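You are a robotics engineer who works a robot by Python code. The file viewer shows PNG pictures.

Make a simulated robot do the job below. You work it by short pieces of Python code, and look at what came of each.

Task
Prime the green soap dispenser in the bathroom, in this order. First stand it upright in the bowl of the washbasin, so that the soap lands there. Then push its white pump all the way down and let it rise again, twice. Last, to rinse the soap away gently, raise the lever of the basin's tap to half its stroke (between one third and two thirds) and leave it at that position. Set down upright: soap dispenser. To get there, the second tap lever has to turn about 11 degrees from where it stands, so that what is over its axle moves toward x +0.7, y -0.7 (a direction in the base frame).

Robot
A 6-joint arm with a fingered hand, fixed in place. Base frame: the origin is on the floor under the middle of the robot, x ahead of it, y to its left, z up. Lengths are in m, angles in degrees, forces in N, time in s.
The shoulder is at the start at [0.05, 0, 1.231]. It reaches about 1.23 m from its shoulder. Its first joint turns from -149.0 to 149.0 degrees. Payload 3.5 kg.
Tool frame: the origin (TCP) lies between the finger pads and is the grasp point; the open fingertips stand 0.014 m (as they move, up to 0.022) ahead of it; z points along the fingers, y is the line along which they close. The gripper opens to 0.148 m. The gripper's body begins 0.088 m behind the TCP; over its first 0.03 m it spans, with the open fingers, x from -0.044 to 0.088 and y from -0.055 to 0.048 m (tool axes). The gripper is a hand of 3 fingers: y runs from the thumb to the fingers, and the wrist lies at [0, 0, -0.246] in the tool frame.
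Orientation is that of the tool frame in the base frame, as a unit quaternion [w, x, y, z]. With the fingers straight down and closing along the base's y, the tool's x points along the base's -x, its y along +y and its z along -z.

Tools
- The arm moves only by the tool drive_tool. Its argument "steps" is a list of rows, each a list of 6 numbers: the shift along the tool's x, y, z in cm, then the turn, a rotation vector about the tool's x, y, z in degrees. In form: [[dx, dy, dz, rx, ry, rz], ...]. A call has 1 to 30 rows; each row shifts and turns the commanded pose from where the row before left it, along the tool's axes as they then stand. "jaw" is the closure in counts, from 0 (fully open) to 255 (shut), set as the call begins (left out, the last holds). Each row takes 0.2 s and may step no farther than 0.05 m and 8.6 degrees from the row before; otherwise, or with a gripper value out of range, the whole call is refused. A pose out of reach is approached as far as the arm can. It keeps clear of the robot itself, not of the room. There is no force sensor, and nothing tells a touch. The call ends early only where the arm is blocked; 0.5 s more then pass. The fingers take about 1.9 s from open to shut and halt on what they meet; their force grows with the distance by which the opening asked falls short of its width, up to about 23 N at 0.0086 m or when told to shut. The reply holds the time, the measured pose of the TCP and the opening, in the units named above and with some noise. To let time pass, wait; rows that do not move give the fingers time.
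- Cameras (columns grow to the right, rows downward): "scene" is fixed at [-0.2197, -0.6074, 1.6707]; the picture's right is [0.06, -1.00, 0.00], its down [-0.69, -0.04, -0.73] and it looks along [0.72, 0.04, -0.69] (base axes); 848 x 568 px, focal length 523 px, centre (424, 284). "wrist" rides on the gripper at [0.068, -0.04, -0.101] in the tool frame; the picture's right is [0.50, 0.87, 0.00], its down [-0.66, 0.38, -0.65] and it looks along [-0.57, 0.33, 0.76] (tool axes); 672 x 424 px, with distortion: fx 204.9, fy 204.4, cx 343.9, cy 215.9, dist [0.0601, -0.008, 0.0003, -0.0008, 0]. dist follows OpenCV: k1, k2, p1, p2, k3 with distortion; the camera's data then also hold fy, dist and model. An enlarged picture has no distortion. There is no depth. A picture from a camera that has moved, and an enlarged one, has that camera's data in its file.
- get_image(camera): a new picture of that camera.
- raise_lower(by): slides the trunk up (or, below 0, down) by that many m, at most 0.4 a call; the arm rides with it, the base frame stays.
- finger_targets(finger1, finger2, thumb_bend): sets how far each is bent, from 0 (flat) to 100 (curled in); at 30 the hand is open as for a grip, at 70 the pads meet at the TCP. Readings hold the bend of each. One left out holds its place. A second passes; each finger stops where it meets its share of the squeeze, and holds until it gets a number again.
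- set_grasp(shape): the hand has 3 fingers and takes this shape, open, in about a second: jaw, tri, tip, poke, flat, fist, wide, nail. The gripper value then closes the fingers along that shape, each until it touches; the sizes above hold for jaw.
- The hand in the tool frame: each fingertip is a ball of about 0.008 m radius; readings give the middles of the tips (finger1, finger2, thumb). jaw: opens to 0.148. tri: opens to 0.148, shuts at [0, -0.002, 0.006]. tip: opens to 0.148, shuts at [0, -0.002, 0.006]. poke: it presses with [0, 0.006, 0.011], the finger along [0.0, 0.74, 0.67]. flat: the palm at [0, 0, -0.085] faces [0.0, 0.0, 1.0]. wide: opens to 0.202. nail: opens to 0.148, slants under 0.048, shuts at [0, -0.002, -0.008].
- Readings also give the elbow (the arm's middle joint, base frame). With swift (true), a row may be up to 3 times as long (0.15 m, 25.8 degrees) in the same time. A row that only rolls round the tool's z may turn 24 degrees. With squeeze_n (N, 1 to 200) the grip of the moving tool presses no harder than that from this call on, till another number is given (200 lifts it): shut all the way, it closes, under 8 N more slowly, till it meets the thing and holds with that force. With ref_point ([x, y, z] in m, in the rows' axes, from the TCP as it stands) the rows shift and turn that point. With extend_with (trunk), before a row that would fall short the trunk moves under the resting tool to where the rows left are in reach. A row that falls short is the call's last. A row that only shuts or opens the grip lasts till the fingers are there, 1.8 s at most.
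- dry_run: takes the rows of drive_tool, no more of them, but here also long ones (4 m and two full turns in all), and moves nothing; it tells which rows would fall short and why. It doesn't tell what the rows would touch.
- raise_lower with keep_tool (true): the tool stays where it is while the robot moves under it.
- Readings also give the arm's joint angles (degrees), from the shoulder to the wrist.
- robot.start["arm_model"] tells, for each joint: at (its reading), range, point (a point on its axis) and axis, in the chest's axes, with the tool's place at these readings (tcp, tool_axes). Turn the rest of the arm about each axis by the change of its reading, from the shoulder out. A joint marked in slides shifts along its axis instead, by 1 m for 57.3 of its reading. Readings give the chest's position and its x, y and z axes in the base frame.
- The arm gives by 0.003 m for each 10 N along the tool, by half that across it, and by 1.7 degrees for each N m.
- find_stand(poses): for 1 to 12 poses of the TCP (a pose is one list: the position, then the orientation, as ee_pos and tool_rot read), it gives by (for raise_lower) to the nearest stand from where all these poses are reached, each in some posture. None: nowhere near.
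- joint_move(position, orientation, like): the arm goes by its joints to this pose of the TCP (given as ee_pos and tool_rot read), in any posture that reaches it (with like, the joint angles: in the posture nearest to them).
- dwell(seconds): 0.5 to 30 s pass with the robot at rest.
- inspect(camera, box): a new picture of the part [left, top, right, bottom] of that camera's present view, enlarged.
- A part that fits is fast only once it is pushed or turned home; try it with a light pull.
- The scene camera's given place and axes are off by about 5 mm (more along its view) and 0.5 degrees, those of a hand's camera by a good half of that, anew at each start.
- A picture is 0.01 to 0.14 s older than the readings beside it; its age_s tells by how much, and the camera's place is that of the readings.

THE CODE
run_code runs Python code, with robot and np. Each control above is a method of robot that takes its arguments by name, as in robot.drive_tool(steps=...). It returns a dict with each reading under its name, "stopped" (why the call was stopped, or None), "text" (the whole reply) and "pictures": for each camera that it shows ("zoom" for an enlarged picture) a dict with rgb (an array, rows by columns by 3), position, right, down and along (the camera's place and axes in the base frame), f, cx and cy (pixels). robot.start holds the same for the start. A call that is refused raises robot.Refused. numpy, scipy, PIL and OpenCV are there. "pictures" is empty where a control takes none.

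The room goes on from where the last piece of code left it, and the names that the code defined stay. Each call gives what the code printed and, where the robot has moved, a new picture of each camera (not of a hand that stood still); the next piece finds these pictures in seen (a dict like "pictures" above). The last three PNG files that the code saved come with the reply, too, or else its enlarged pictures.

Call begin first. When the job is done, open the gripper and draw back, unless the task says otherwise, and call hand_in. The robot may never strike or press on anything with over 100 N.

Request:
begin()

```text
The code runs in /workdir/runs/start0.
clock: 0.0
ee_pos: [0.8839, 0.0211, 0.985]
tool_rot: [0.0, -0.001, 1.0, 0.0]
opening: 0.1478
shape: jaw
bend: [30.0, 30.0, 30.0]
fingertips: [[0.0711, 0.0411, 0.0061], [-0.0706, 0.0405, 0.0068], [0.0001, -0.0815, 0.0064]]
joint angles: [-1.4, 0.0, 10.0, 12.6, 0.0, -90.0, -88.6]
elbow: [0.7838, 0.0191, 1.2327]
trunk travel left (down, up): [-0.746, 0.224]
chest position: [0.0001, -0.0005, 1.231]
chest axes: [[1.0, 0.0, 0.0], [0.0, 1.0, -0.0001], [0.0, 0.0001, 1.0]]
at 0 s; pictures: scene, wrist
```

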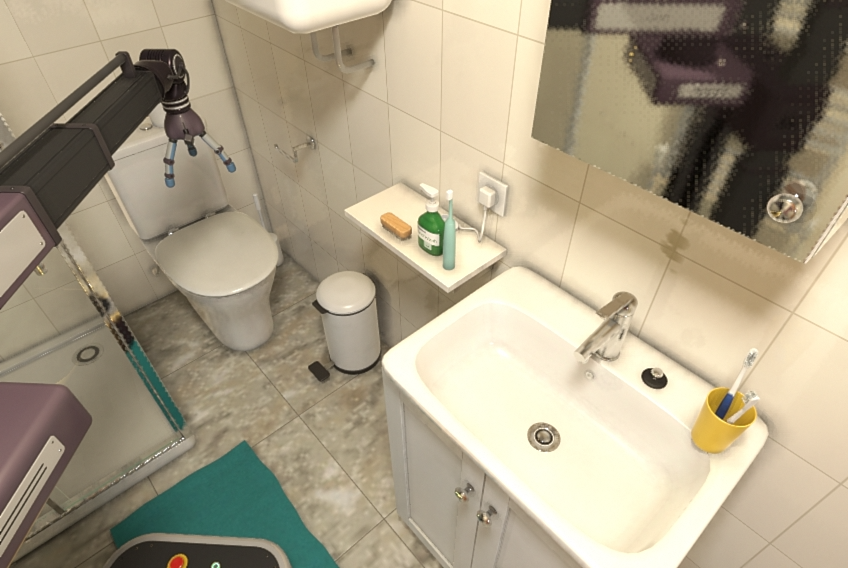

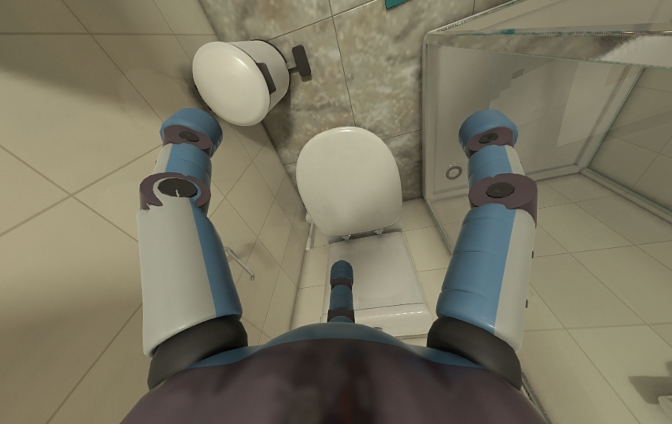

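```python
import json
for k,v in robot.start.items():
    if k!='pictures': print(k,v)
for k,p in robot.start['pictures'].items():
    print(k,{a:b for a,b in p.items() if a!='rgb'})
z1=robot.inspect(camera='scene',box=[370,165,520,290])
z2=robot.inspect(camera='scene',box=[540,275,690,400])
print({a:b for a,b in z1['pictures']['zoom'].items() if a!='rgb'}, z1['pictures']['zoom']['rgb'].shape)
```

```text
stopped None
text clock: 0.0
ee_pos: [0.8839, 0.0211, 0.985]
tool_rot: [0.0, -0.001, 1.0, 0.0]
opening: 0.1478
shape: jaw
bend: [30.0, 30.0, 30.0]
fingertips: [[0.0711, 0.0411, 0.0061], [-0.0706, 0.0405, 0.0068], [0.0001, -0.0815, 0.0064]]
joint angles: [-1.4, 0.0, 10.0, 12.6, 0.0, -90.0, -88.6]
elbow: [0.7838, 0.0191, 1.2327]
trunk travel left (down, up): [-0.746, 0.224]
chest position: [0.0001, -0.0005, 1.231]
chest axes: [[1.0, 0.0, 0.0], [0.0, 1.0, -0.0001], [0.0, 0.0001, 1.0]]
clock 0.0
ee_pos [0.8839, 0.0211, 0.985]
tool_rot [0.0, -0.001, 1.0, 0.0]
opening 0.1478
shape jaw
bend [30.0, 30.0, 30.0]
fingertips [[0.0711, 0.0411, 0.0061], [-0.0706, 0.0405, 0.0068], [0.0001, -0.0815, 0.0064]]
joint angles [-1.4, 0.0, 10.0, 12.6, 0.0, -90.0, -88.6]
elbow [0.7838, 0.0191, 1.2327]
trunk travel left (down, up) [-0.746, 0.224]
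chest position [0.0001, -0.0005, 1.231]
chest axes [[1.0, 0.0, 0.0], [0.0, 1.0, -0.0001], [0.0, 0.0001, 1.0]]
arm_model {'at': [-1.38, 0.0, 9.97, 12.58, 0.0, -90.0, -88.62], 'range': [[-147.0, 147.0], [0.0, 0.0], [0.0, 16.0], [0.0, 16.0], [-164.0, 164.0], [-115.0, 115.0], [-172.0, 172.0]], 'point': [[0.05, -0.0001, -0.1099], [0.05, -0.0001, 0.0001], [0.5439, 0.0118, 0.0001], [0.7835, 0.0176, 0.0001], [0.7835, 0.0176, 0.0001], [0.8835, 0.02, 0.0001], [0.8835, 0.02, -0.0649]], 'axis': [[0.0, 0.0001, -1.0], [0.0, 0.0, 0.0], [0.9997, 0.024, 0.0], [0.9997, 0.024, 0.0], [0.9997, 0.024, 0.0], [0.024, -0.9997, 0.0], [0.0, 0.0, -1.0]], 'slides': [False, False, True, True, False, False, False], 'tcp': [0.8835, 0.02, -0.2456], 'tool_axes': [[-1.0, 0.0, 0.0], [0.0, 1.0, 0.0], [0.0, 0.0, -1.0]]}
scene {'position': array([-0.2197, -0.6074,  1.6707]), 'right': array([ 0.0558, -0.9984,  0.    ]), 'down': array([-0.6875, -0.0384, -0.7252]), 'along': array([ 0.7241,  0.0404, -0.6885]), 'f': 522.6, 'cx': 424.0, 'cy': 284.0, 'age_s': 0.093}
wrist {'position': array([ 0.8153, -0.0209,  1.0872]), 'right': array([-0.5008,  0.8655, -0.0013]), 'down': array([0.6548, 0.3798, 0.6535]), 'along': array([ 0.5661,  0.3263, -0.757 ]), 'f': 204.9, 'cx': 343.9, 'cy': 215.9, 'fy': 204.4, 'dist': array([ 0.0601, -0.008 ,  0.0003, -0.0008,  0.    ]), 'model': 'radial', 'age_s': 0.09}
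{'position': array([-0.2197, -0.6074,  1.6707]), 'right': array([ 0.0558, -0.9984,  0.    ]), 'down': array([-0.6875, -0.0384, -0.7252]), 'along': array([ 0.7241,  0.0404, -0.6885]), 'f': 2374.7, 'cx': 328.6, 'cy': 540.7, 'age_s': 0.093} (568, 848, 3)
at 0 s; pictures: 002_zoom.png, 003_zoom.png
```

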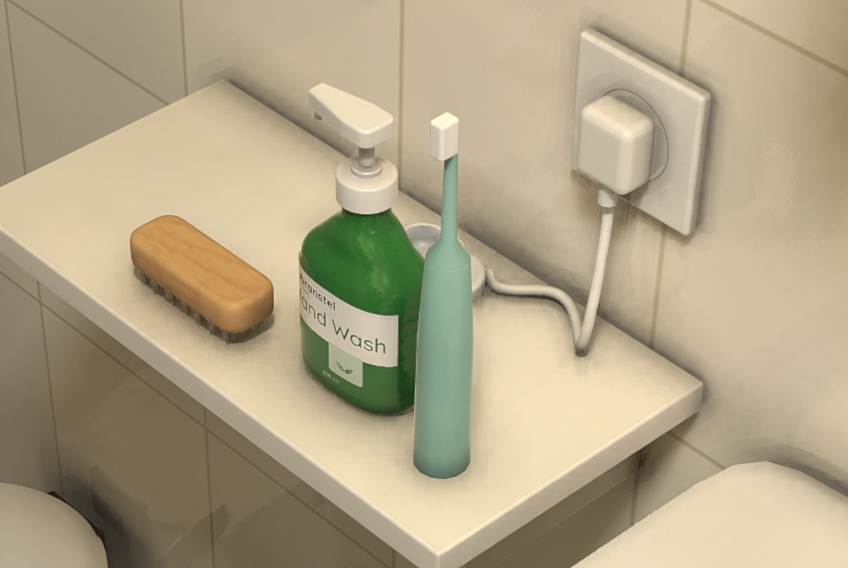

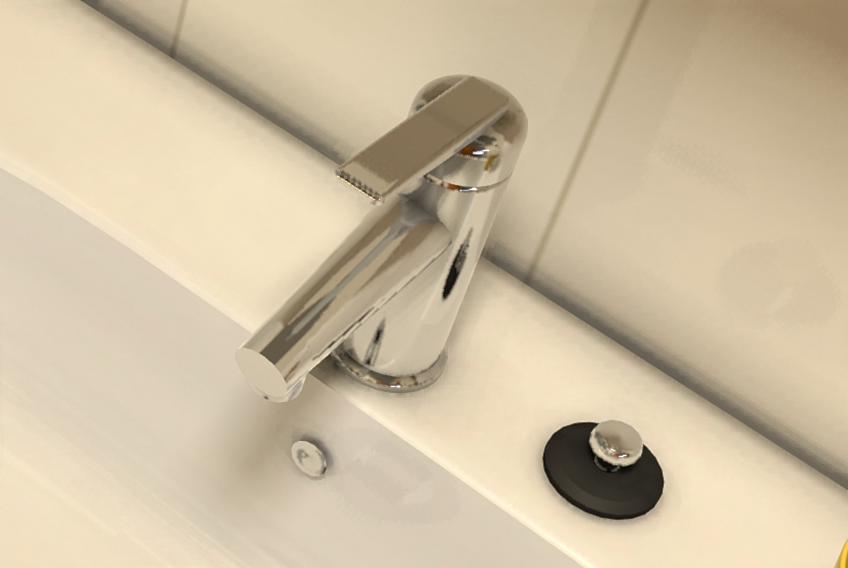

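```python
from scipy.spatial.transform import Rotation as Rot
import cv2
from PIL import Image
np.set_printoptions(precision=4,suppress=True)
def q2R(q): return Rot.from_quat([q[1],q[2],q[3],q[0]]).as_matrix()
def R2q(R):
    q=Rot.from_matrix(R).as_quat(); return [float(q[3]),float(q[0]),float(q[1]),float(q[2])]
S={'r':robot.start}
def upd(r):
    S['r']=r; return r
def pose():
    r=S['r']; return np.array(r['ee_pos']),q2R(r['tool_rot'])
def ray(p,u,v):
    if 'dist' in p and p.get('dist') is not None:
        K=np.array([[p['f'],0,p['cx']],[0,p.get('fy',p['f']),p['cy']],[0,0,1]])
        x,y=cv2.undistortPointsIter(np.array([[[u,v]]],float),K,np.array(p['dist']),None,None,(3,100,1e-9))[0,0]
    else:
        x=(u-p['cx'])/p['f']; y=(v-p['cy'])/p['f']
    d=np.array(p['along'])+x*np.array(p['right'])+y*np.array(p['down'])
    return np.array(p['position']),d/np.linalg.norm(d)
def proj(p,X):
    d=np.array(X)-p['position']; z=d@p['along']; x=d@p['right']/z; y=d@p['down']/z
    if 'dist' in p and p.get('dist') is not None:
        k1,k2,p1,p2,k3=p['dist']; r2=x*x+y*y; s=1+k1*r2+k2*r2*r2+k3*r2**3
        x,y=x*s+2*p1*x*y+p2*(r2+2*x*x), y*s+p1*(r2+2*y*y)+2*p2*x*y
    return np.array([p['cx']+p['f']*x,p['cy']+p.get('fy',p['f'])*y])
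def atz(p,u,v,z):
    o,d=ray(p,u,v); return o+d*(z-o[2])/d[2]
def tri(*obs):
    A=np.zeros((3,3));b=np.zeros(3);L=[]
    for p,u,v in obs:
        o,d=ray(p,u,v); M=np.eye(3)-np.outer(d,d); A+=M;b+=M@o;L.append((o,M))
    X=np.linalg.solve(A,b)
    return X,[round(float(np.linalg.norm(M@(X-o))),4) for o,M in L]
def rows_to(p0,R0,p1,R1,ds=0.03,da=6):
    rv=Rot.from_matrix(R0.T@R1).as_rotvec()
    n=int(max(1,np.ceil(np.linalg.norm(p1-p0)/ds),np.ceil(np.degrees(np.linalg.norm(rv))/da)))
    rows=[];R=R0
    for i in range(n):
        d=R.T@(p1-p0)/n
        rows.append([float(a) for a in list(d*100)+list(np.degrees(rv)/n)])
        R=R@Rot.from_rotvec(rv/n).as_matrix()
    return rows
def show(r):
    print({k:r.get(k) for k in ['clock','ee_pos','tool_rot','opening','joint angles','chest position','stopped']})
SC=robot.start['pictures']['scene']; Z1=z1['pictures']['zoom']; Z2=z2['pictures']['zoom']
p,R=pose()
print(robot.dry_run(steps=[[0,0,-4,0,0,0]]*4)['text'])
print(robot.dry_run(steps=[[0,0,4,0,0,0]]*8)['text'])
print(robot.dry_run(steps=[[0,0,0,0,-6,0]]*10)['text'])
for n,(u,v,z) in dict(tap=(605,355,.85),drain=(543,436,.73),disp=(432,250,.85),c1=(385,362,.85),c2=(517,267,.85),c3=(768,428,.85)).items(): print(n,atz(SC,u,v,z))
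```

```text
would fall short: row 1, 2, 3, 4 (row 1: the arm can't take that pose from this posture; short by 0.041 m and 0.0 degrees; no clear posture reaches the last pose from here; with extend_with the robot looks for a place from which the rows are in reach)
fingertips at the last pose, as now bent (base frame): [[0.812, 0.061, 1.139], [0.954, 0.061, 1.139], [0.883, -0.062, 1.139]]
would fall short: row 1, 2, 3, 4, 5, 6, 7, 8 (row 1: the arm can't take that pose from this posture; short by 0.039 m and 0.0 degrees; no clear posture reaches the last pose from here; with extend_with the robot looks for a place from which the rows are in reach)
fingertips at the last pose, as now bent (base frame): [[0.812, 0.061, 0.659], [0.954, 0.061, 0.659], [0.883, -0.062, 0.659]]
would fall short: row 2, 3, 4, 5, 6, 7, 8, 9, 10 (row 2: the arm can't take that pose from this posture; short by 0.001 m and 6.0 degrees; no clear posture reaches the last pose from here; with extend_with the robot looks for a place from which the rows are in reach)
fingertips at the last pose, as now bent (base frame): [[0.853, 0.061, 0.921], [0.924, 0.061, 1.044], [0.889, -0.062, 0.982]]
tap [ 0.4581 -0.9313  0.85  ]
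drain [ 0.3418 -0.8146  0.73  ]
disp [ 0.7653 -0.5721  0.85  ]
c1 [ 0.4162 -0.4949  0.85  ]
c2 [ 0.7139 -0.7753  0.85  ]
c3 [ 0.3082 -1.187   0.85  ]
at 0 s; pictures: scene, wrist
```

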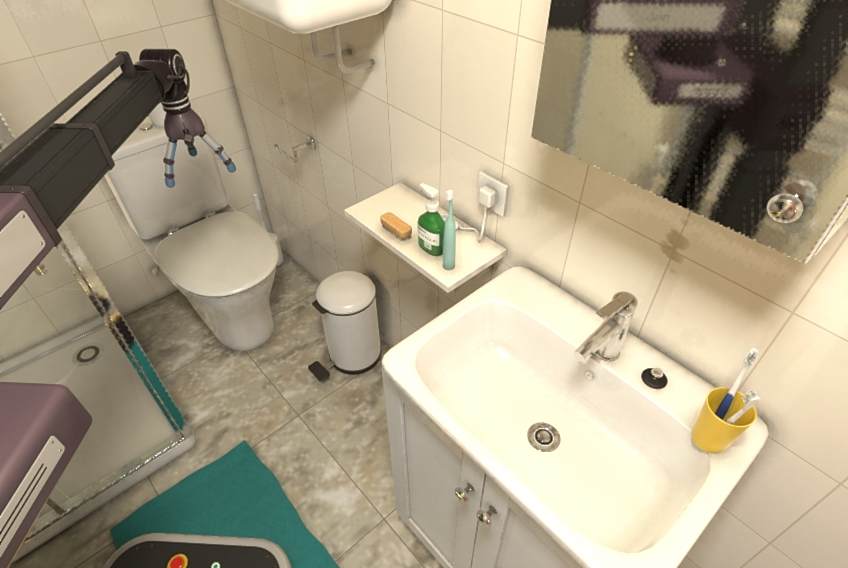

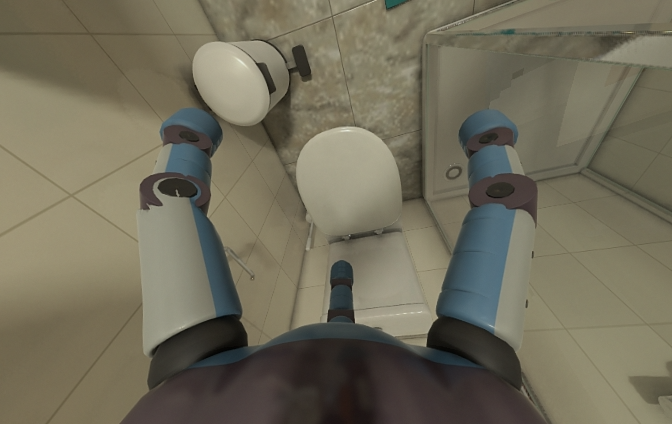

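```python
L=0.2457
SH=np.array([0.05,0.0])
def Rz(d): return Rot.from_euler('z',d,degrees=True).as_matrix()
RD=np.diag([-1.,1.,-1.])
def wrist():
    p,R=pose(); return p-L*R[:,2]
def pol(W):
    d=W[:2]-SH; return np.degrees(np.arctan2(d[1],d[0])),np.linalg.norm(d)
def unpol(psi,r,h): return np.array([SH[0]+r*np.cos(np.radians(psi)),SH[1]+r*np.sin(np.radians(psi)),h])
def mkrows(poses,p0,R0):
    rows=[]
    for p1,R1 in poses:
        rows.append([float(a) for a in list(100*R0.T@(p1-p0))+list(np.degrees(Rot.from_matrix(R0.T@R1).as_rotvec()))])
        p0,R0=p1,R1
    return rows
def plan(W1,R1,ds=0.025,da=6,polar=False):
    p0,R0=pose(); W0=p0-L*R0[:,2]; W1=np.array([W1[0],W1[1],W0[2]])
    rv=Rot.from_matrix(R0.T@R1).as_rotvec(); ang=np.linalg.norm(rv)
    tilt=np.arccos(np.clip(R0[:,2]@R1[:,2],-1,1))
    n=int(max(1,np.ceil((np.linalg.norm(W1-W0)*(1.1 if polar else 1)+L*tilt)/ds),np.ceil(np.degrees(ang)/da)))
    ps=[]
    a0,r0=pol(W0);a1,r1=pol(W1)
    for i in range(1,n+1):
        t=i/n; R=R0@Rot.from_rotvec(rv*t).as_matrix()
        W=unpol(a0+(a1-a0)*t,r0+(r1-r0)*t,W0[2]) if polar else W0+(W1-W0)*t
        ps.append((W+L*R[:,2],R))
    return mkrows(ps,p0,R0)
def drive(rows,check=True,**kw):
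    for i in range(0,len(rows),30):
        ch=rows[i:i+30]
        if check:
            t=robot.dry_run(steps=ch)['text']
            if 'would fall short' in t:
                print('DRY:',t); return None
        r=upd(robot.drive_tool(steps=ch,**kw))
        if r['stopped']: print('STOPPED',r['stopped']); break
    return r
def go(W1,R1,ds=0.025,da=6,polar=False,**kw):
    r=drive(plan(W1,R1,ds,da,polar),**kw)
    if r: show(r)
    return r
def lift(by):
    r=upd(robot.raise_lower(by=float(by))); show(r); return r
def img(c='wrist'):
    return robot.get_image(camera=c)['pictures'][c]
def zoom(c,box):
    return robot.inspect(camera=c,box=[int(b) for b in box])['pictures']['zoom']
def save(p,name,scale=1):
    im=Image.fromarray(p['rgb'] if isinstance(p,dict) else p)
    if scale!=1: im=im.resize((int(im.width*scale),int(im.height*scale)),Image.LANCZOS)
    im.save(name)
r=go(unpol(-38,0.62,0),Rz(-68)@RD,polar=True)
print(r['text'] if r else None)
```

```text
{'clock': 5.5, 'ee_pos': [0.5379, -0.3798, 0.9862], 'tool_rot': [0.001, 0.561, 0.828, -0.002], 'opening': 0.1478, 'joint angles': [38.0, 0.0, 4.0, 6.3, -0.2, -89.9, -59.7], 'chest position': [0.0001, -0.0006, 1.231], 'stopped': None}
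clock: 5.5
ee_pos: [0.5379, -0.3798, 0.9862]
tool_rot: [0.001, 0.561, 0.828, -0.002]
opening: 0.1478
shape: jaw
bend: [30.0, 30.0, 30.0]
fingertips: [[0.0711, 0.0411, 0.0061], [-0.0706, 0.0405, 0.0068], [0.0001, -0.0815, 0.0064]]
joint angles: [38.0, 0.0, 4.0, 6.3, -0.2, -89.9, -59.7]
elbow: [0.4586, -0.3193, 1.2314]
joints allow a turn about the tool's z of: [230.0, -110.0]
trunk travel left (down, up): [-0.746, 0.224]
chest position: [0.0001, -0.0006, 1.231]
chest axes: [[1.0, 0.0, 0.0], [0.0, 1.0, 0.0], [0.0, 0.0, 1.0]]
at 6 s; pictures: scene, wrist
```

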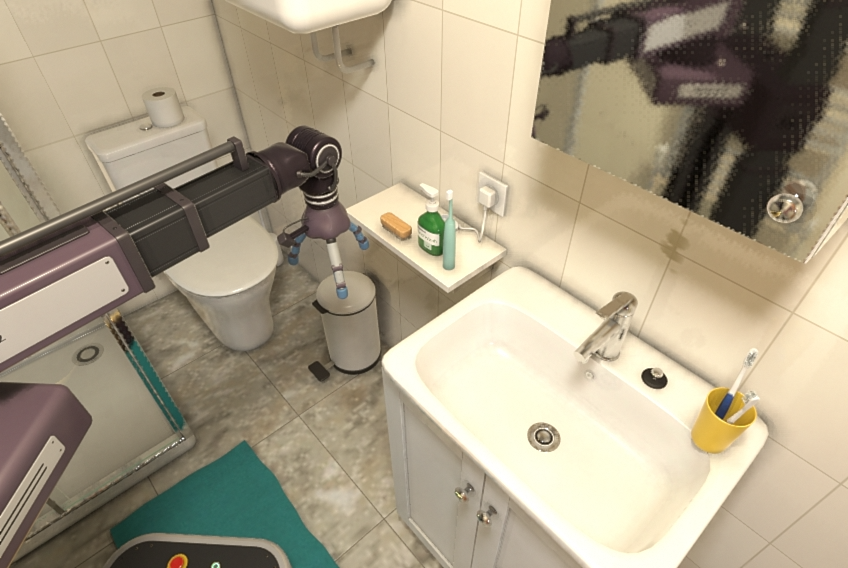

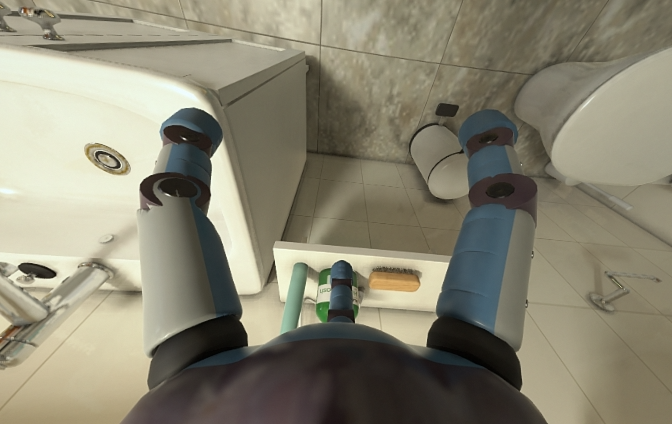

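```python
WA=seen['wrist']
def tiltR(psi,deg):
    # tilt fingers outward (along direction psi) by deg
    ax=np.array([np.sin(np.radians(psi)),-np.cos(np.radians(psi)),0])
    return Rot.from_rotvec(ax*np.radians(deg)).as_matrix()
R1=tiltR(-38,35)@Rz(-68)@RD
print(R1[:,2])
r=go(unpol(-38,0.6,0),R1,polar=True)
WB=img()
ZB=zoom('wrist',[244,130,444,290])
```

```text
[ 0.452  -0.3531 -0.8192]
{'clock': 7.6, 'ee_pos': [0.6335, -0.4581, 1.0288], 'tool_rot': [0.297, 0.535, 0.79, -0.018], 'opening': 0.1478, 'joint angles': [38.3, 0.0, 3.6, 5.8, 0.4, -55.3, -60.2], 'chest position': [-0.0, -0.0006, 1.231], 'stopped': None}
at 8 s; pictures: scene, wrist, 014_zoom.png
```

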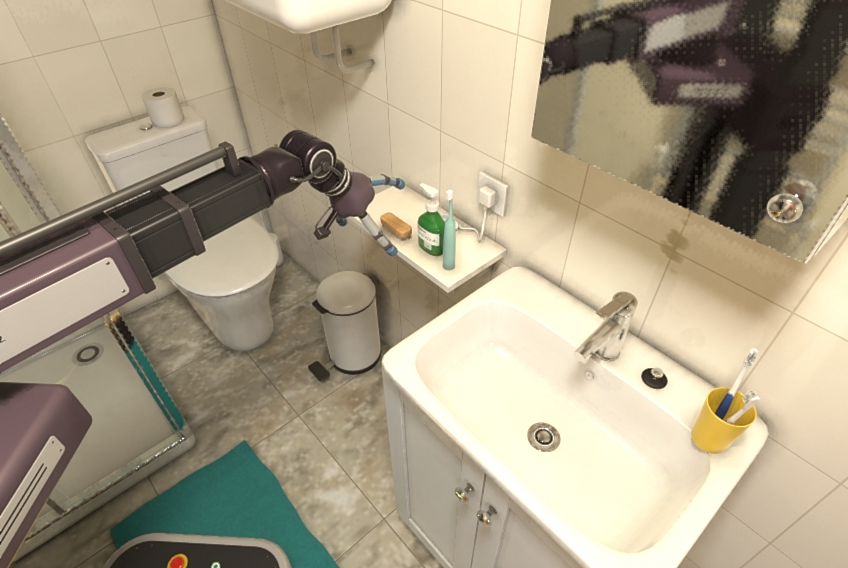

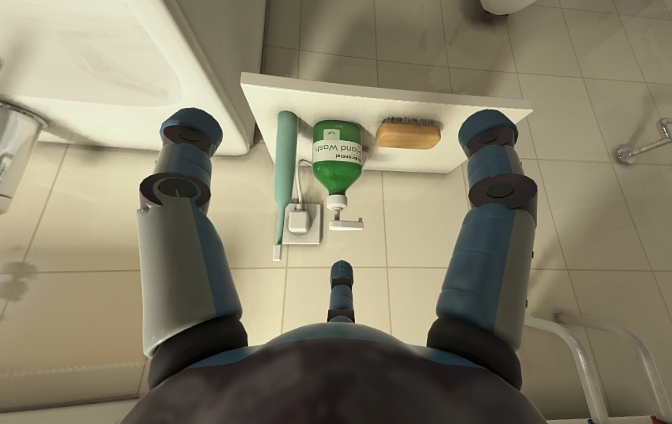

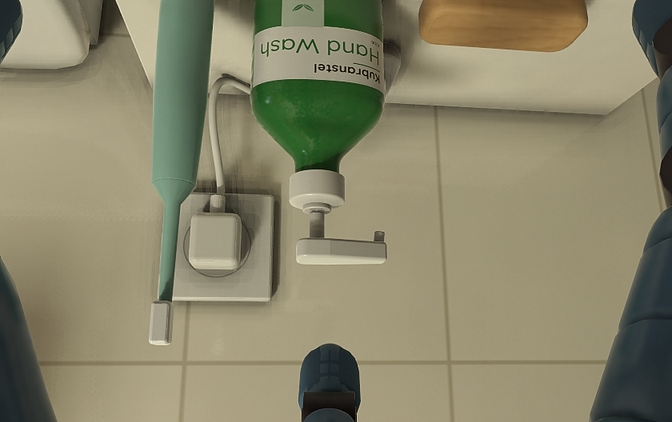

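```python
ZB2=zoom('wrist',[230,60,450,200])
N=np.array([1,-1,0])/2**.5; T=np.array([1,1,0])/2**.5
def asz(X): return np.array([X@N,X@T,X[2]])
def base(a,s,z): return a*N+s*T+np.array([0,0,z])
pts={
'nozzle':((Z1,318,117),(ZB,379,233)),
'stem':((Z1,367,160),(ZB,317,222)),
'tb_top':((Z1,444,119),(ZB,160,341)),
'shelf_fr':((Z1,440,556),(WB,241,84)),
'shelf_fr_sc':((SC,446,288),(WB,241,84)),
'shelf_fl':((SC,345,210),(WB,533,109)),
'sock_tl':((Z1,583,30),(ZB,273,301)),
}
for k,o in pts.items():
    X,e=tri(*o); print(k,X,asz(X),e)
```

```text
nozzle [ 0.7916 -0.5473  0.9977] [0.9468 0.1727 0.9977] [0.0046, 0.0046]
stem [ 0.7656 -0.5725  0.9916] [0.9462 0.1365 0.9916] [0.0035, 0.0035]
tb_top [ 0.6975 -0.6106  1.0595] [0.9249 0.0614 1.0595] [0.0057, 0.0057]
shelf_fr [ 0.6298 -0.6134  0.8495] [0.8791 0.0116 0.8495] [0.0047, 0.0047]
shelf_fr_sc [ 0.627  -0.6085  0.8523] [0.8736 0.013  0.8523] [0.0028, 0.0028]
shelf_fl [ 0.9844 -0.318   0.8008] [0.9209 0.4712 0.8008] [0.0029, 0.0029]
sock_tl [ 0.8424 -0.6798  1.0216] [1.0763 0.115  1.0216] [0.0045, 0.0045]
at 8 s; pictures: 016_zoom.png
```

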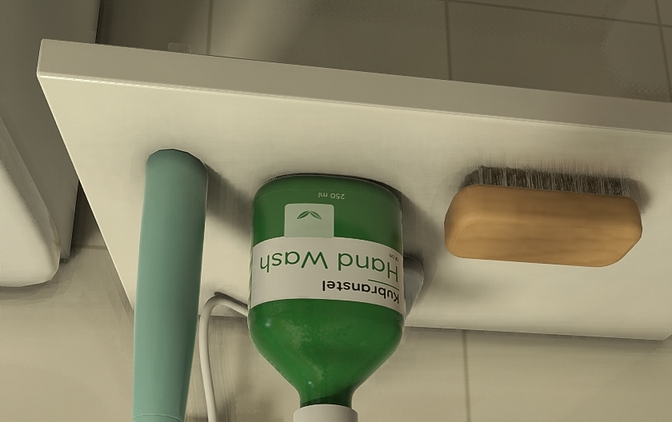

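```python
def lookR(W,target,tilt):
    d=np.array(target[:2])-W[:2]; h=np.degrees(np.arctan2(d[1],d[0]))
    return tiltR(h,tilt)@Rz(h-30)@RD
D=np.array([0.765,-0.572,0.93])
W=unpol(-22,0.74,0)
r=go(W,lookR(W,D,28),polar=True)
robot.dwell(seconds=0.5)
WC=img(); 
c=proj(WC,D); ZC=zoom('wrist',[c[0]-120,c[1]-85,c[0]+120,c[1]+85])
W=unpol(-58,0.72,0)
r=go(W,lookR(W,D,28),polar=True)
upd(robot.dwell(seconds=0.5))
WD=img(); 
c=proj(WD,D); ZD=zoom('wrist',[c[0]-120,c[1]-85,c[0]+120,c[1]+85])
```

```text
{'clock': 11.2, 'ee_pos': [0.7466, -0.3932, 1.0142], 'tool_rot': [0.217, 0.815, 0.525, -0.11], 'opening': 0.1478, 'joint angles': [22.1, 0.0, 7.5, 9.6, -25.3, -77.1, 5.1], 'chest position': [-0.0, -0.0006, 1.2313], 'stopped': None}
{'clock': 17.7, 'ee_pos': [0.5472, -0.5957, 1.0146], 'tool_rot': [0.232, 0.196, 0.95, 0.076], 'opening': 0.1478, 'joint angles': [57.9, 0.0, 7.0, 9.0, 25.8, -78.1, -127.4], 'chest position': [0.0001, -0.0006, 1.2312], 'stopped': None}
at 18 s; pictures: scene, wrist, 021_zoom.png, 026_zoom.png
```

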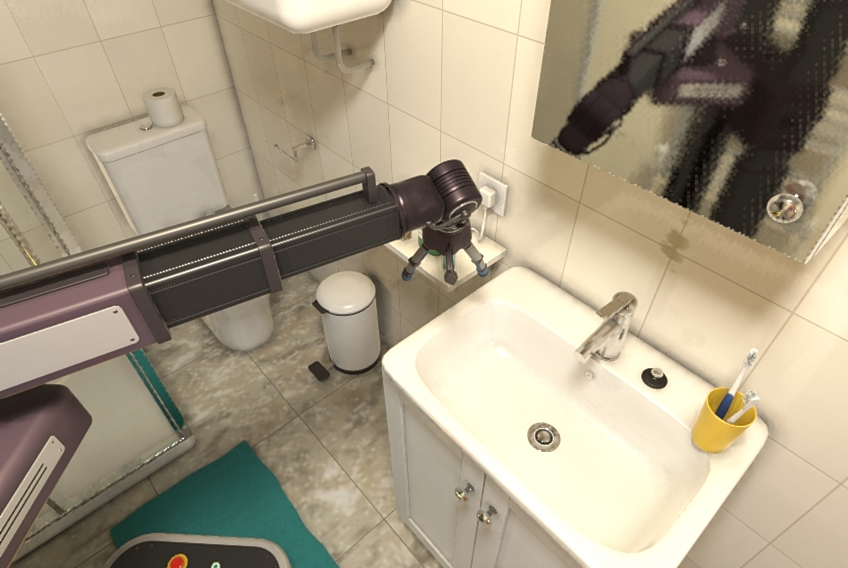

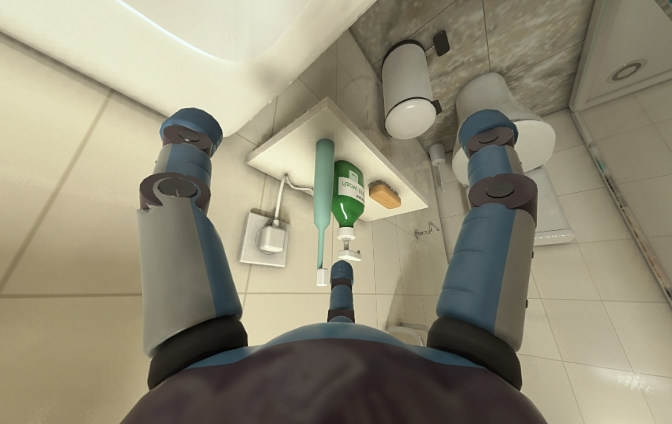

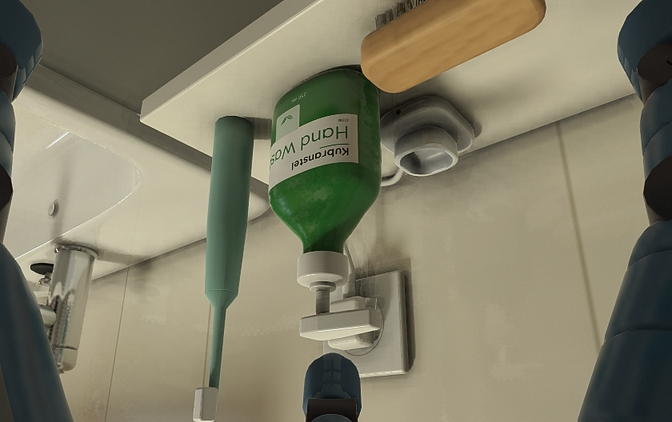

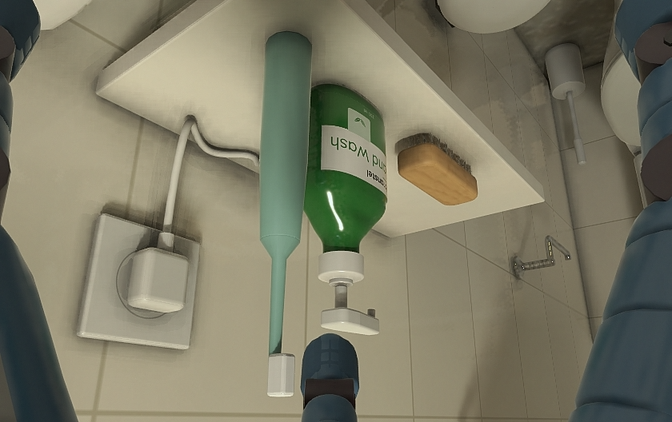

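```python
pts={
'nozzle':((ZB,379,233),(ZD,372,311)),
'stem_top':((ZB,317,238),(ZC,322,313),(ZD,341,308)),
'stem_bot':((ZB,317,209),(ZC,322,286),(ZD,341,281)),
'tb_top':((ZB,160,341),(ZC,204,418),(ZD,281,394)),
'shelf_fr':((ZB2,37,74),(ZC,140,121),(WD,328,101)),
'shelf_br':((SC,505,251),(ZD,96,94)),
'shelf_fl':((WB,533,109),(ZD,545,200)),
'sock_tl':((ZB,273,301),(ZD,190,350),(ZC,409,374)),
}
for k,o in pts.items():
    X,e=tri(*o); print(k,X,asz(X),e)
W=unpol(-58,0.66,0)
TAP=np.array([0.43,-0.90,0.93])
r=go(W,lookR(W,TAP,18),polar=True)
upd(robot.dwell(seconds=0.5))
WE=img(); 
c=proj(WE,TAP); ZE=zoom('wrist',[c[0]-100,c[1]-70,c[0]+100,c[1]+70])
```

```text
nozzle [ 0.7819 -0.5444  0.9959] [0.9378 0.168  0.9959] [0.0003, 0.0003]
stem_top [ 0.7561 -0.5685  0.9989] [0.9366 0.1327 0.9989] [0.0016, 0.002, 0.0011]
stem_bot [ 0.756  -0.5686  0.9821] [0.9366 0.1325 0.9821] [0.002, 0.0016, 0.001]
tb_top [ 0.6885 -0.6058  1.0548] [0.9152 0.0584 1.0548] [0.0014, 0.0016, 0.001]
shelf_fr [ 0.6227 -0.6097  0.8457] [0.8715 0.0092 0.8457] [0.0038, 0.0005, 0.0035]
shelf_br [ 0.7829 -0.7536  0.8366] [1.0864 0.0207 0.8366] [0.0033, 0.0033]
shelf_fl [ 0.9031 -0.3317  0.8473] [0.8731 0.404  0.8473] [0.0001, 0.0001]
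sock_tl [ 0.8301 -0.6726  1.0191] [1.0626 0.1114 1.0191] [0.0009, 0.0007, 0.0004]
{'clock': 22.1, 'ee_pos': [0.4075, -0.6371, 0.9966], 'tool_rot': [0.138, 0.83, 0.535, -0.071], 'opening': 0.1478, 'joint angles': [58.1, 0.0, 5.4, 7.2, -8.1, -74.1, -32.6], 'chest position': [-0.0, -0.0006, 1.2313], 'stopped': None}
at 23 s; pictures: scene, wrist, 032_zoom.png
```

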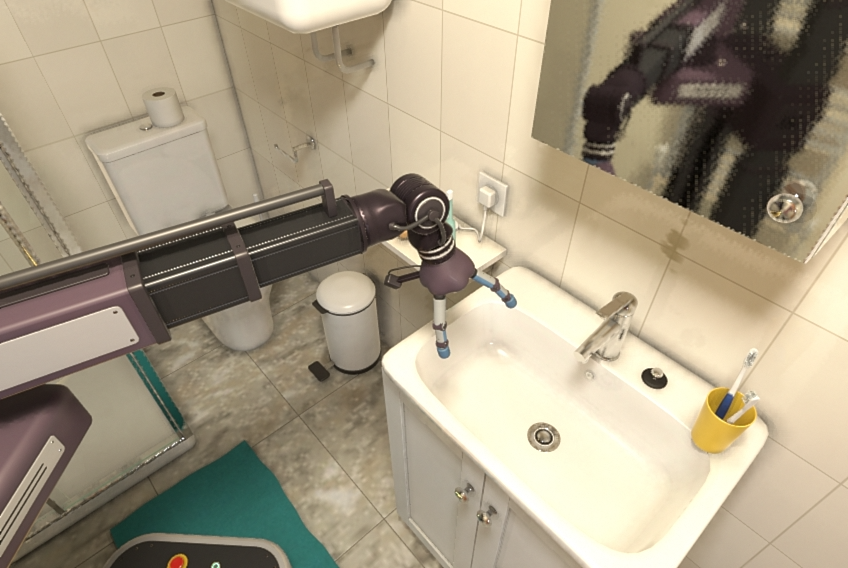

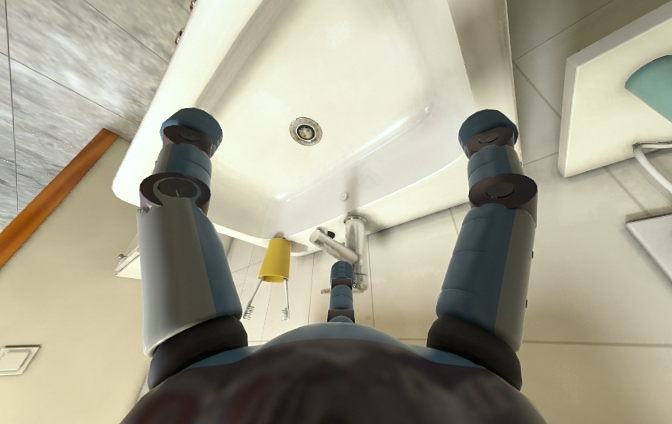

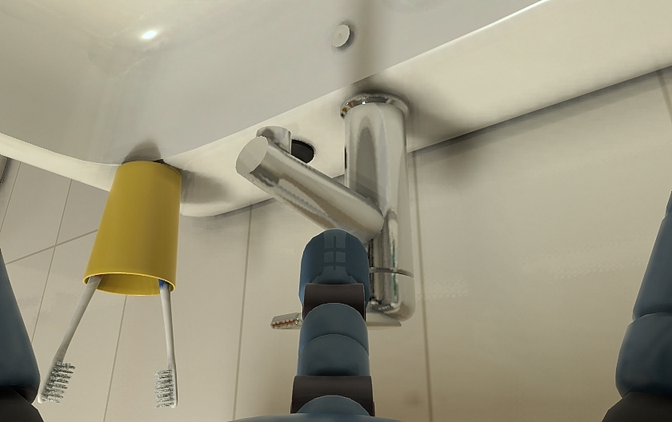

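```python
r=go(W,lookR(W,TAP,45),polar=True)
upd(robot.dwell(seconds=0.5))
WF=img(); save(WF,'WF.png')
c=proj(WF,TAP); ZF=zoom('wrist',[c[0]-70,c[1]-50,c[0]+70,c[1]+50]); save(ZF,'ZF.png')
W=unpol(-84,0.74,0)
r=go(W,lookR(W,TAP,35),polar=True)
upd(robot.dwell(seconds=0.5))
WG=img(); 
c=proj(WG,TAP); ZG=zoom('wrist',[c[0]-70,c[1]-50,c[0]+70,c[1]+50]); save(ZG,'ZG.png')
```

```text
{'clock': 24.7, 'ee_pos': [0.4133, -0.7317, 1.0579], 'tool_rot': [0.34, 0.779, 0.497, -0.177], 'opening': 0.1478, 'joint angles': [58.1, 0.0, 5.4, 7.1, -24.4, -50.8, -24.4], 'chest position': [-0.0, -0.0007, 1.2305], 'stopped': None}
DRY: would fall short: row 16 (row 16: the arm can't take that pose from this posture; short by 0.01 m and 3.0 degrees; no clear posture reaches the last pose from here; with extend_with the robot looks for a place from which the rows are in reach)
fingertips at the last pose, as now bent (base frame): [[0.259, -0.726, 1.002], [0.313, -0.837, 1.073], [0.191, -0.851, 1.002]]
at 26 s; pictures: scene, wrist, WF.png, ZF.png, ZG.png
```

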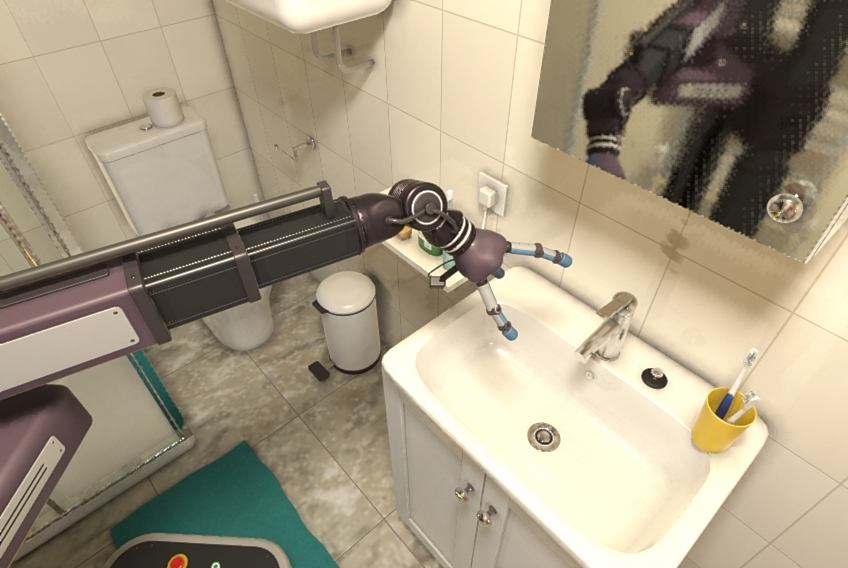

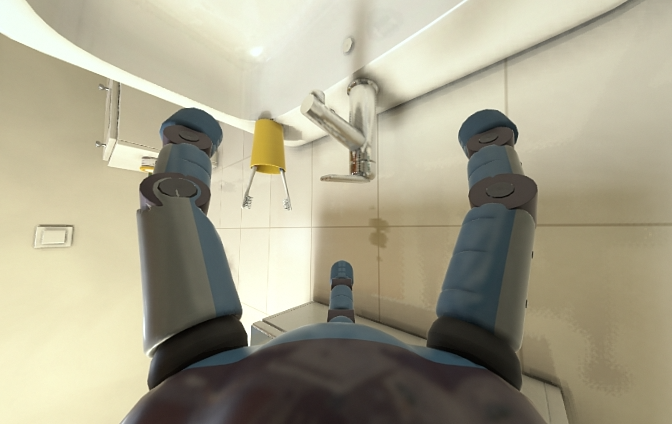

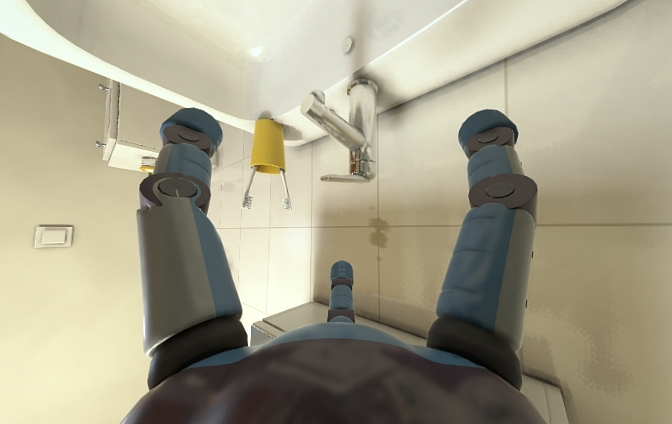

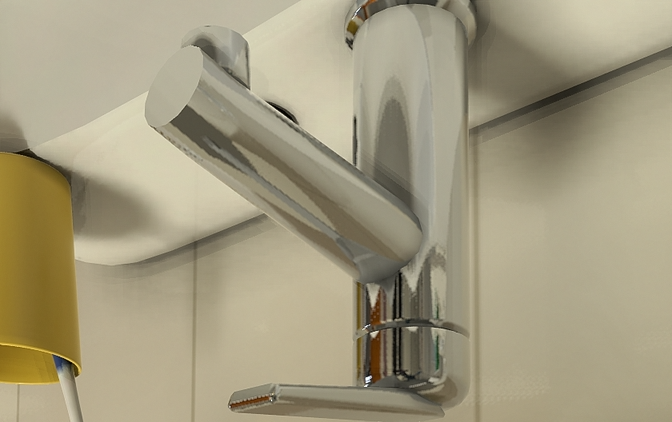

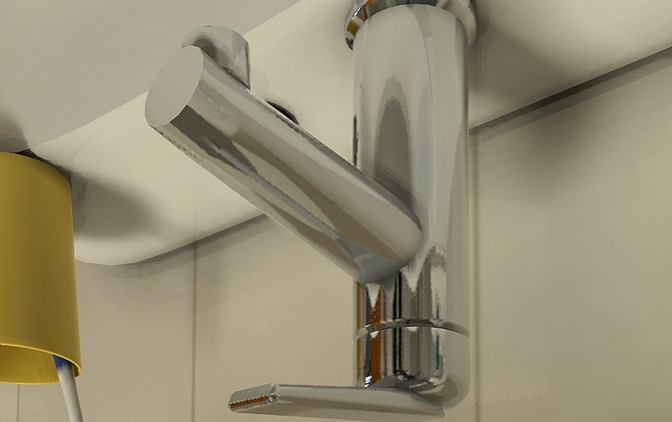

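```python
for psi,rr,tl in [(-84,0.74,35),(-82,0.74,35),(-80,0.74,35),(-84,0.74,25),(-88,0.74,25),(-80,0.7,35)]:
    W=unpol(psi,rr,0)
    rows=plan(W,lookR(W,TAP,tl),polar=True)
    print(psi,rr,tl,len(rows),robot.dry_run(steps=rows)['text'][:200])
```

```text
-84 0.74 35 21 would fall short: row 16 (row 16: the arm can't take that pose from this posture; short by 0.01 m and 3.0 degrees; no clear posture reaches the last pose from here; with extend_with the robot looks fo
-82 0.74 35 20 every row is in reach
fingertips at the last pose, as now bent (base frame): [[0.285, -0.73, 1.002], [0.334, -0.843, 1.073], [0.211, -0.851, 1.002]]
-80 0.74 35 18 would fall short: row 16 (row 16: the arm can't take that pose from this posture; short by 0.01 m and 3.0 degrees; no clear posture reaches the last pose from here; with extend_with the robot looks fo
-84 0.74 25 21 every row is in reach
fingertips at the last pose, as now bent (base frame): [[0.222, -0.707, 0.986], [0.286, -0.822, 1.038], [0.154, -0.831, 0.986]]
-88 0.74 25 23 would fall short: row 14 (row 14: the arm can't take that pose from this posture; short by 0.012 m and 3.0 degrees; no clear posture reaches the last pose from here; with extend_with the robot looks f
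-80 0.7 35 17 would fall short: row 16 (row 16: the arm can't take that pose from this posture; short by 0.011 m and 3.0 degrees; no clear posture reaches the last pose from here; with extend_with the robot looks f
at 26 s; pictures: scene, wrist
```

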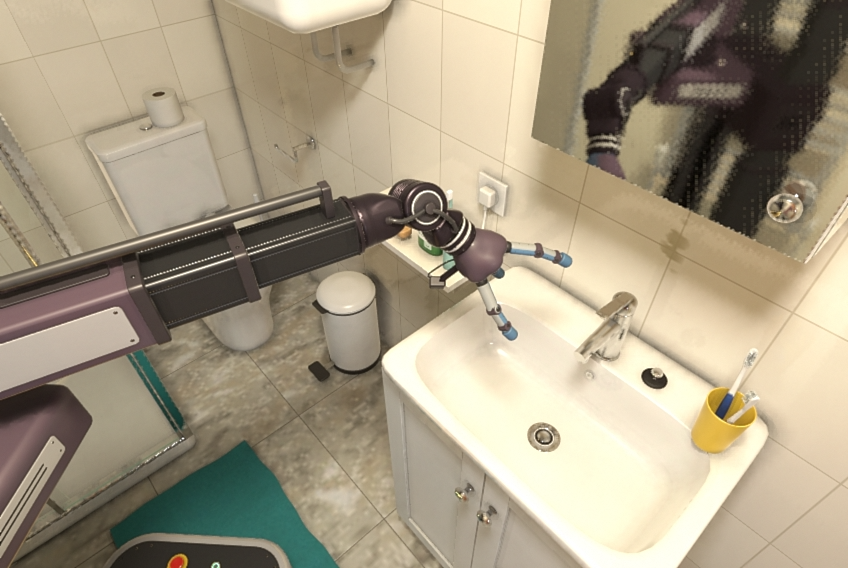

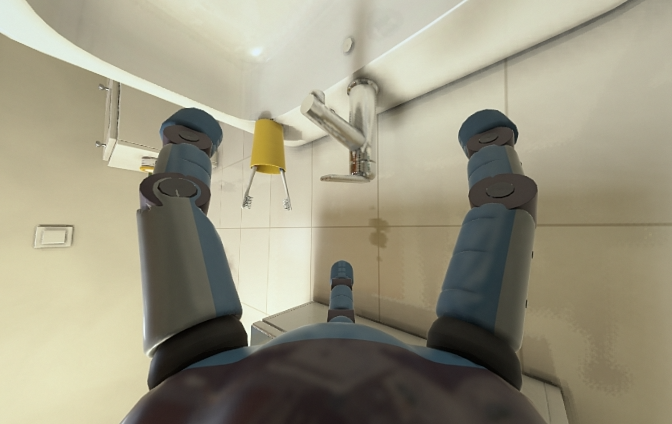

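```python
W=unpol(-82,0.74,0)
r=go(W,lookR(W,TAP,35),polar=True)
upd(robot.dwell(seconds=0.5))
WG=img(); 
c=proj(WG,TAP); ZG=zoom('wrist',[c[0]-80,c[1]-50,c[0]+80,c[1]+60]); save(ZG,'ZG.png')
print(wrist())
```

```text
{'clock': 30.4, 'ee_pos': [0.2718, -0.8055, 1.0298], 'tool_rot': [0.3, 0.485, 0.821, -0.004], 'opening': 0.1478, 'joint angles': [82.0, 0.0, 7.8, 9.4, 28.5, -68.7, -116.3], 'chest position': [-0.001, -0.0001, 1.2312], 'stopped': None}
[ 0.153  -0.7312  1.231 ]
at 31 s; pictures: scene, wrist, ZG.png
```

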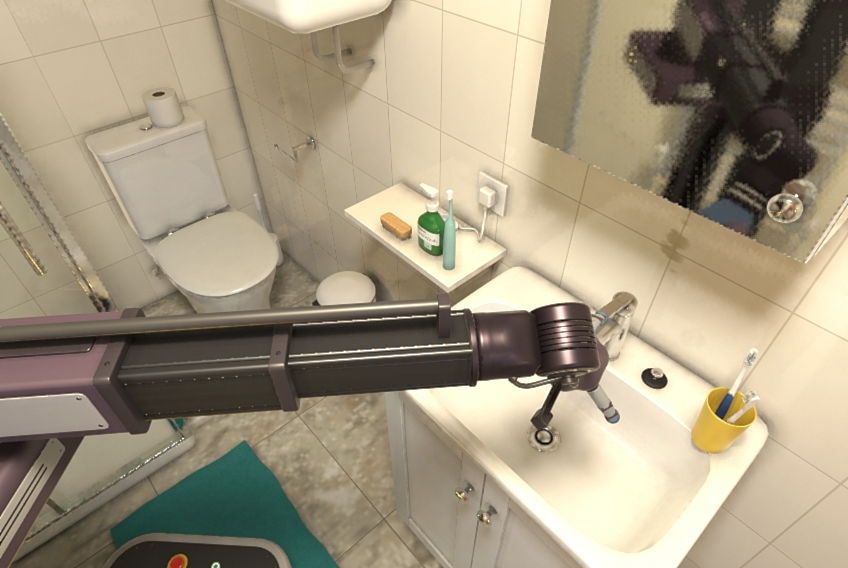

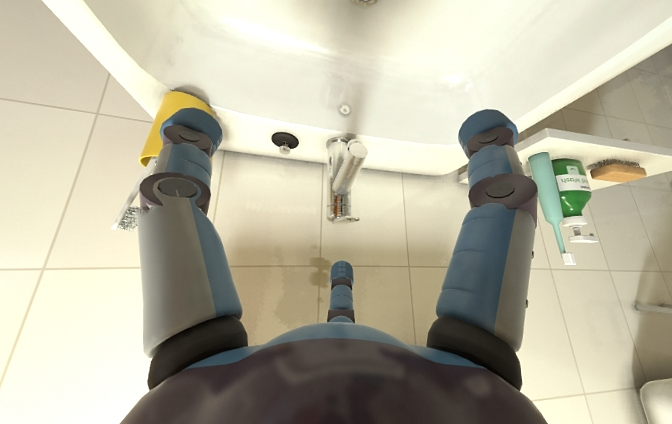

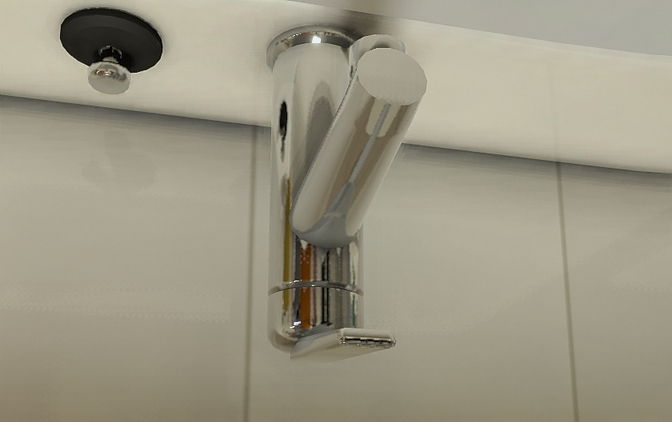

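```python
pts={
'lever_tip':((ZF,252,402),(ZG,368,341)),
'lever_tip3':((ZF,252,402),(ZG,368,341),(Z2,358,186)),
'lever_tipL':((ZF,275,397),(ZG,395,343)),
'lever_tipR':((ZF,230,406),(ZG,341,340)),
'lever_backR':((Z2,512,99),(ZG,292,357)),
'spout_end':((ZF,173,86),(ZG,391,76)),
'spout_end3':((ZF,173,86),(ZG,391,76),(Z2,262,373)),
'overflow':((WF,348,45),(WG,345,110),(WE,344,197)),
'overflow_sc':((WF,348,45),(WG,345,110),(Z2,308,458)),
'drain':((WE,305,131),(WA,107,158)),
'drain_sc':((WE,305,131),(WA,107,158),(SC,543,436)),
'mirror_fr':((WF,252,325),(SC,806,263)),
'plug':((ZG,109,76),(Z2,616,443)),
}
for k,o in pts.items():
    X,e=tri(*o); print(k,X,asz(X),e)
for z in [1.17,1.2,1.23,1.26]:
    print(z,asz(atz(SC,532,138,z)),asz(atz(SC,806,263,z)),asz(atz(WF,252,325,z)),asz(atz(WF,313,302,z)),asz(atz(WF,560,388,z)))
for n,(u,v) in dict(c1=(383,362),c2=(517,266),c3=(769,428),il=(416,362),ib=(600,362),ifr=(480,450),ibl=(490,300)).items(): print(n,asz(atz(SC,u,v,0.85)))
```

```text
lever_tip [ 0.4012 -0.8704  1.0046] [ 0.8992 -0.3318  1.0046] [0.001, 0.001]
lever_tip3 [ 0.4059 -0.8744  1.0063] [ 0.9053 -0.3313  1.0063] [0.0049, 0.0042, 0.0075]
lever_tipL [ 0.4079 -0.8635  1.0048] [ 0.899  -0.3221  1.0048] [0.0009, 0.0009]
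lever_tipR [ 0.3944 -0.8772  1.0046] [ 0.8992 -0.3414  1.0046] [0.0007, 0.0007]
lever_backR [ 0.4898 -0.9613  0.983 ] [ 1.0261 -0.3334  0.983 ] [0.0014, 0.0014]
spout_end [ 0.3785 -0.8481  0.9211] [ 0.8673 -0.3321  0.9211] [0.0006, 0.0006]
spout_end3 [ 0.3819 -0.8506  0.9226] [ 0.8715 -0.3315  0.9226] [0.0039, 0.0041, 0.0075]
overflow [ 0.4336 -0.901   0.7947] [ 0.9437 -0.3305  0.7947] [0.0019, 0.0007, 0.0025]
overflow_sc [ 0.4372 -0.9045  0.7968] [ 0.9487 -0.3304  0.7968] [0.0036, 0.0044, 0.0077]
drain [ 0.3427 -0.8114  0.6958] [ 0.8161 -0.3314  0.6958] [0.0003, 0.0003]
drain_sc [ 0.3472 -0.8115  0.7028] [ 0.8193 -0.3283  0.7028] [0.0055, 0.0068, 0.0122]
mirror_fr [ 0.2678 -1.0345  1.2576] [ 0.9208 -0.5421  1.2576] [0.0058, 0.0058]
plug [ 0.421  -1.0281  0.8426] [ 1.0247 -0.4293  0.8426] [0.0042, 0.0042]
1.17 [ 1.0632 -0.022   1.17  ] [ 1.069  -0.5286  1.17  ] [ 0.8234 -0.3601  1.17  ] [ 0.9067 -0.3614  1.17  ] [ 0.9089 -0.1337  1.17  ]
1.2 [ 1.0159 -0.0557  1.2   ] [ 1.0214 -0.532   1.2   ] [ 0.8576 -0.4268  1.2   ] [ 0.9667 -0.4285  1.2   ] [ 0.9695 -0.1304  1.2   ]
1.23 [ 0.9686 -0.0894  1.23  ] [ 0.9738 -0.5354  1.23  ] [ 0.8918 -0.4935  1.23  ] [ 1.0266 -0.4956  1.23  ] [ 1.0301 -0.1271  1.23  ]
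1.26 [ 0.9214 -0.1231  1.26  ] [ 0.9262 -0.5387  1.26  ] [ 0.926  -0.5601  1.26  ] [ 1.0866 -0.5626  1.26  ] [ 1.0907 -0.1238  1.26  ]
c1 [ 0.6413 -0.0531  0.85  ]
c2 [ 1.0557 -0.0411  0.85  ]
c3 [ 1.0586 -0.6226  0.85  ]
il [ 0.6898 -0.0964  0.85  ]
ib [ 0.9602 -0.3381  0.85  ]
ifr [ 0.6471 -0.3114  0.85  ]
ibl [ 0.9249 -0.0759  0.85  ]
at 31 s; pictures: none, as the robot has not moved
```

```python
from scipy.optimize import least_squares
def zoom2full(Z,u,v,F=None):
    F=F or SC
    return (u-Z['cx'])/Z['f']*F['f']+F['cx'],(v-Z['cy'])/Z['f']*F['f']+F['cy']
cor=[([0.7819,-0.5444,0.9959],zoom2full(Z1,318,117)),
([0.756,-0.5686,0.9905],zoom2full(Z1,367,158)),
([0.6885,-0.6058,1.0548],zoom2full(Z1,444,119)),
([0.6227,-0.6097,0.8457],zoom2full(Z1,440,556)),
([0.9031,-0.3317,0.8473],(345,210)),
([0.8301,-0.6726,1.0191],zoom2full(Z1,583,30)),
([0.4012,-0.8704,1.0046],zoom2full(Z2,358,186)),
([0.3785,-0.8481,0.9211],zoom2full(Z2,262,373)),
([0.4336,-0.901,0.7947],zoom2full(Z2,308,458)),
([0.3427,-0.8114,0.6958],(543.5,436.5))]
def adj(p,x):
    q=dict(p); Rr=Rot.from_rotvec(x[3:]).as_matrix()
    q['position']=np.array(p['position'])+x[:3]
    for k in ['right','down','along']: q[k]=Rr@np.array(p[k])
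    return q
def res(x):
    q=adj(SC,x); return np.concatenate([proj(q,X)-np.array(uv) for X,uv in cor]+[x[:3]/0.007,x[3:]/np.radians(0.6)])
sol=least_squares(res,np.zeros(6)); XS=sol.x
print(XS[:3],np.degrees(XS[3:])); print(res(XS)[:-6].reshape(-1,2))
SCc=adj(SC,XS); Z1c=adj(Z1,XS); Z2c=adj(Z2,XS)
pts={'mirror_fr':((WF,252,325),(SCc,806,263)),
'plug':((ZG,109,76),(Z2c,616,443)),
'lever_backR':((Z2c,512,99),(ZG,292,357)),
'shelf_br':((SCc,505,251),(ZD,96,94)),}
for k,o in pts.items():
    X,e=tri(*o); print(k,X,asz(X),e)
for n,(u,v) in dict(c1=(383,362),c2=(517,266),c3=(769,428),il=(416,362),ib=(600,362),ifr=(480,450),ibl=(490,300)).items(): print(n,asz(atz(SCc,u,v,0.83)))
# orthographic plane views
def ortho(p,z,a0,a1,s0,s1,res=0.001):
    A,Sx=np.meshgrid(np.arange(a1,a0,-res),np.arange(s1,s0,-res),indexing='ij')
    X=A[...,None]*N+Sx[...,None]*T+np.array([0,0,z])
    uv=proj(p,X.reshape(-1,3)).T.reshape(A.shape+(2,)).astype(np.float32)
    im=cv2.remap(p['rgb'],uv[...,0],uv[...,1],cv2.INTER_LINEAR)
    for a in np.arange(np.ceil(a0*10)/10,a1,0.1):
        y=int((a1-a)/res); cv2.line(im,(0,y),(15,y),(255,0,0),1); cv2.putText(im,'%.1f'%a,(18,y+4),0,0.4,(255,0,0))
    for s in np.arange(np.ceil(s0*10)/10,s1,0.1):
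        x=int((s1-s)/res); cv2.line(im,(x,0),(x,15),(255,0,0),1); cv2.putText(im,'%.1f'%s,(x-10,28),0,0.4,(255,0,0))
    return im
save(ortho(SCc,0.83,0.55,1.12,-0.7,0.1),'o1.png')
save(ortho(SCc,0.846,0.8,1.12,-0.05,0.45,0.0006),'o2.png')
```

```text
[ 0.0003  0.0023 -0.0026] [ 0.4389  0.4913 -0.2367]
[[ 0.7989 -0.351 ]
 [ 0.1867 -0.5792]
 [ 0.0654  1.3688]
 [-0.1967  0.015 ]
 [ 0.5253  0.0391]
 [-0.8292 -0.3195]
 [ 0.0096  0.0482]
 [ 0.4306 -0.6757]
 [-0.1501 -1.2026]
 [-0.8869  1.7171]]
mirror_fr [ 0.2658 -1.0302  1.2518] [ 0.9164 -0.5405  1.2518] [0.0006, 0.0006]
plug [ 0.3989 -1.0089  0.8567] [ 0.9955 -0.4313  0.8567] [0.0007, 0.0007]
lever_backR [ 0.4669 -0.9472  0.9884] [ 0.9999 -0.3397  0.9884] [0.0, 0.0]
shelf_br [ 0.7466 -0.7422  0.855 ] [1.0527 0.0031 0.855 ] [0.0021, 0.0021]
c1 [ 0.6383 -0.045   0.83  ]
c2 [ 1.0547 -0.0377  0.83  ]
c3 [ 1.0555 -0.625   0.83  ]
il [ 0.6871 -0.0896  0.83  ]
ib [ 0.958  -0.3369  0.83  ]
ifr [ 0.6431 -0.3074  0.83  ]
ibl [ 0.9236 -0.0715  0.83  ]
at 31 s; pictures: o1.png, o2.png
```

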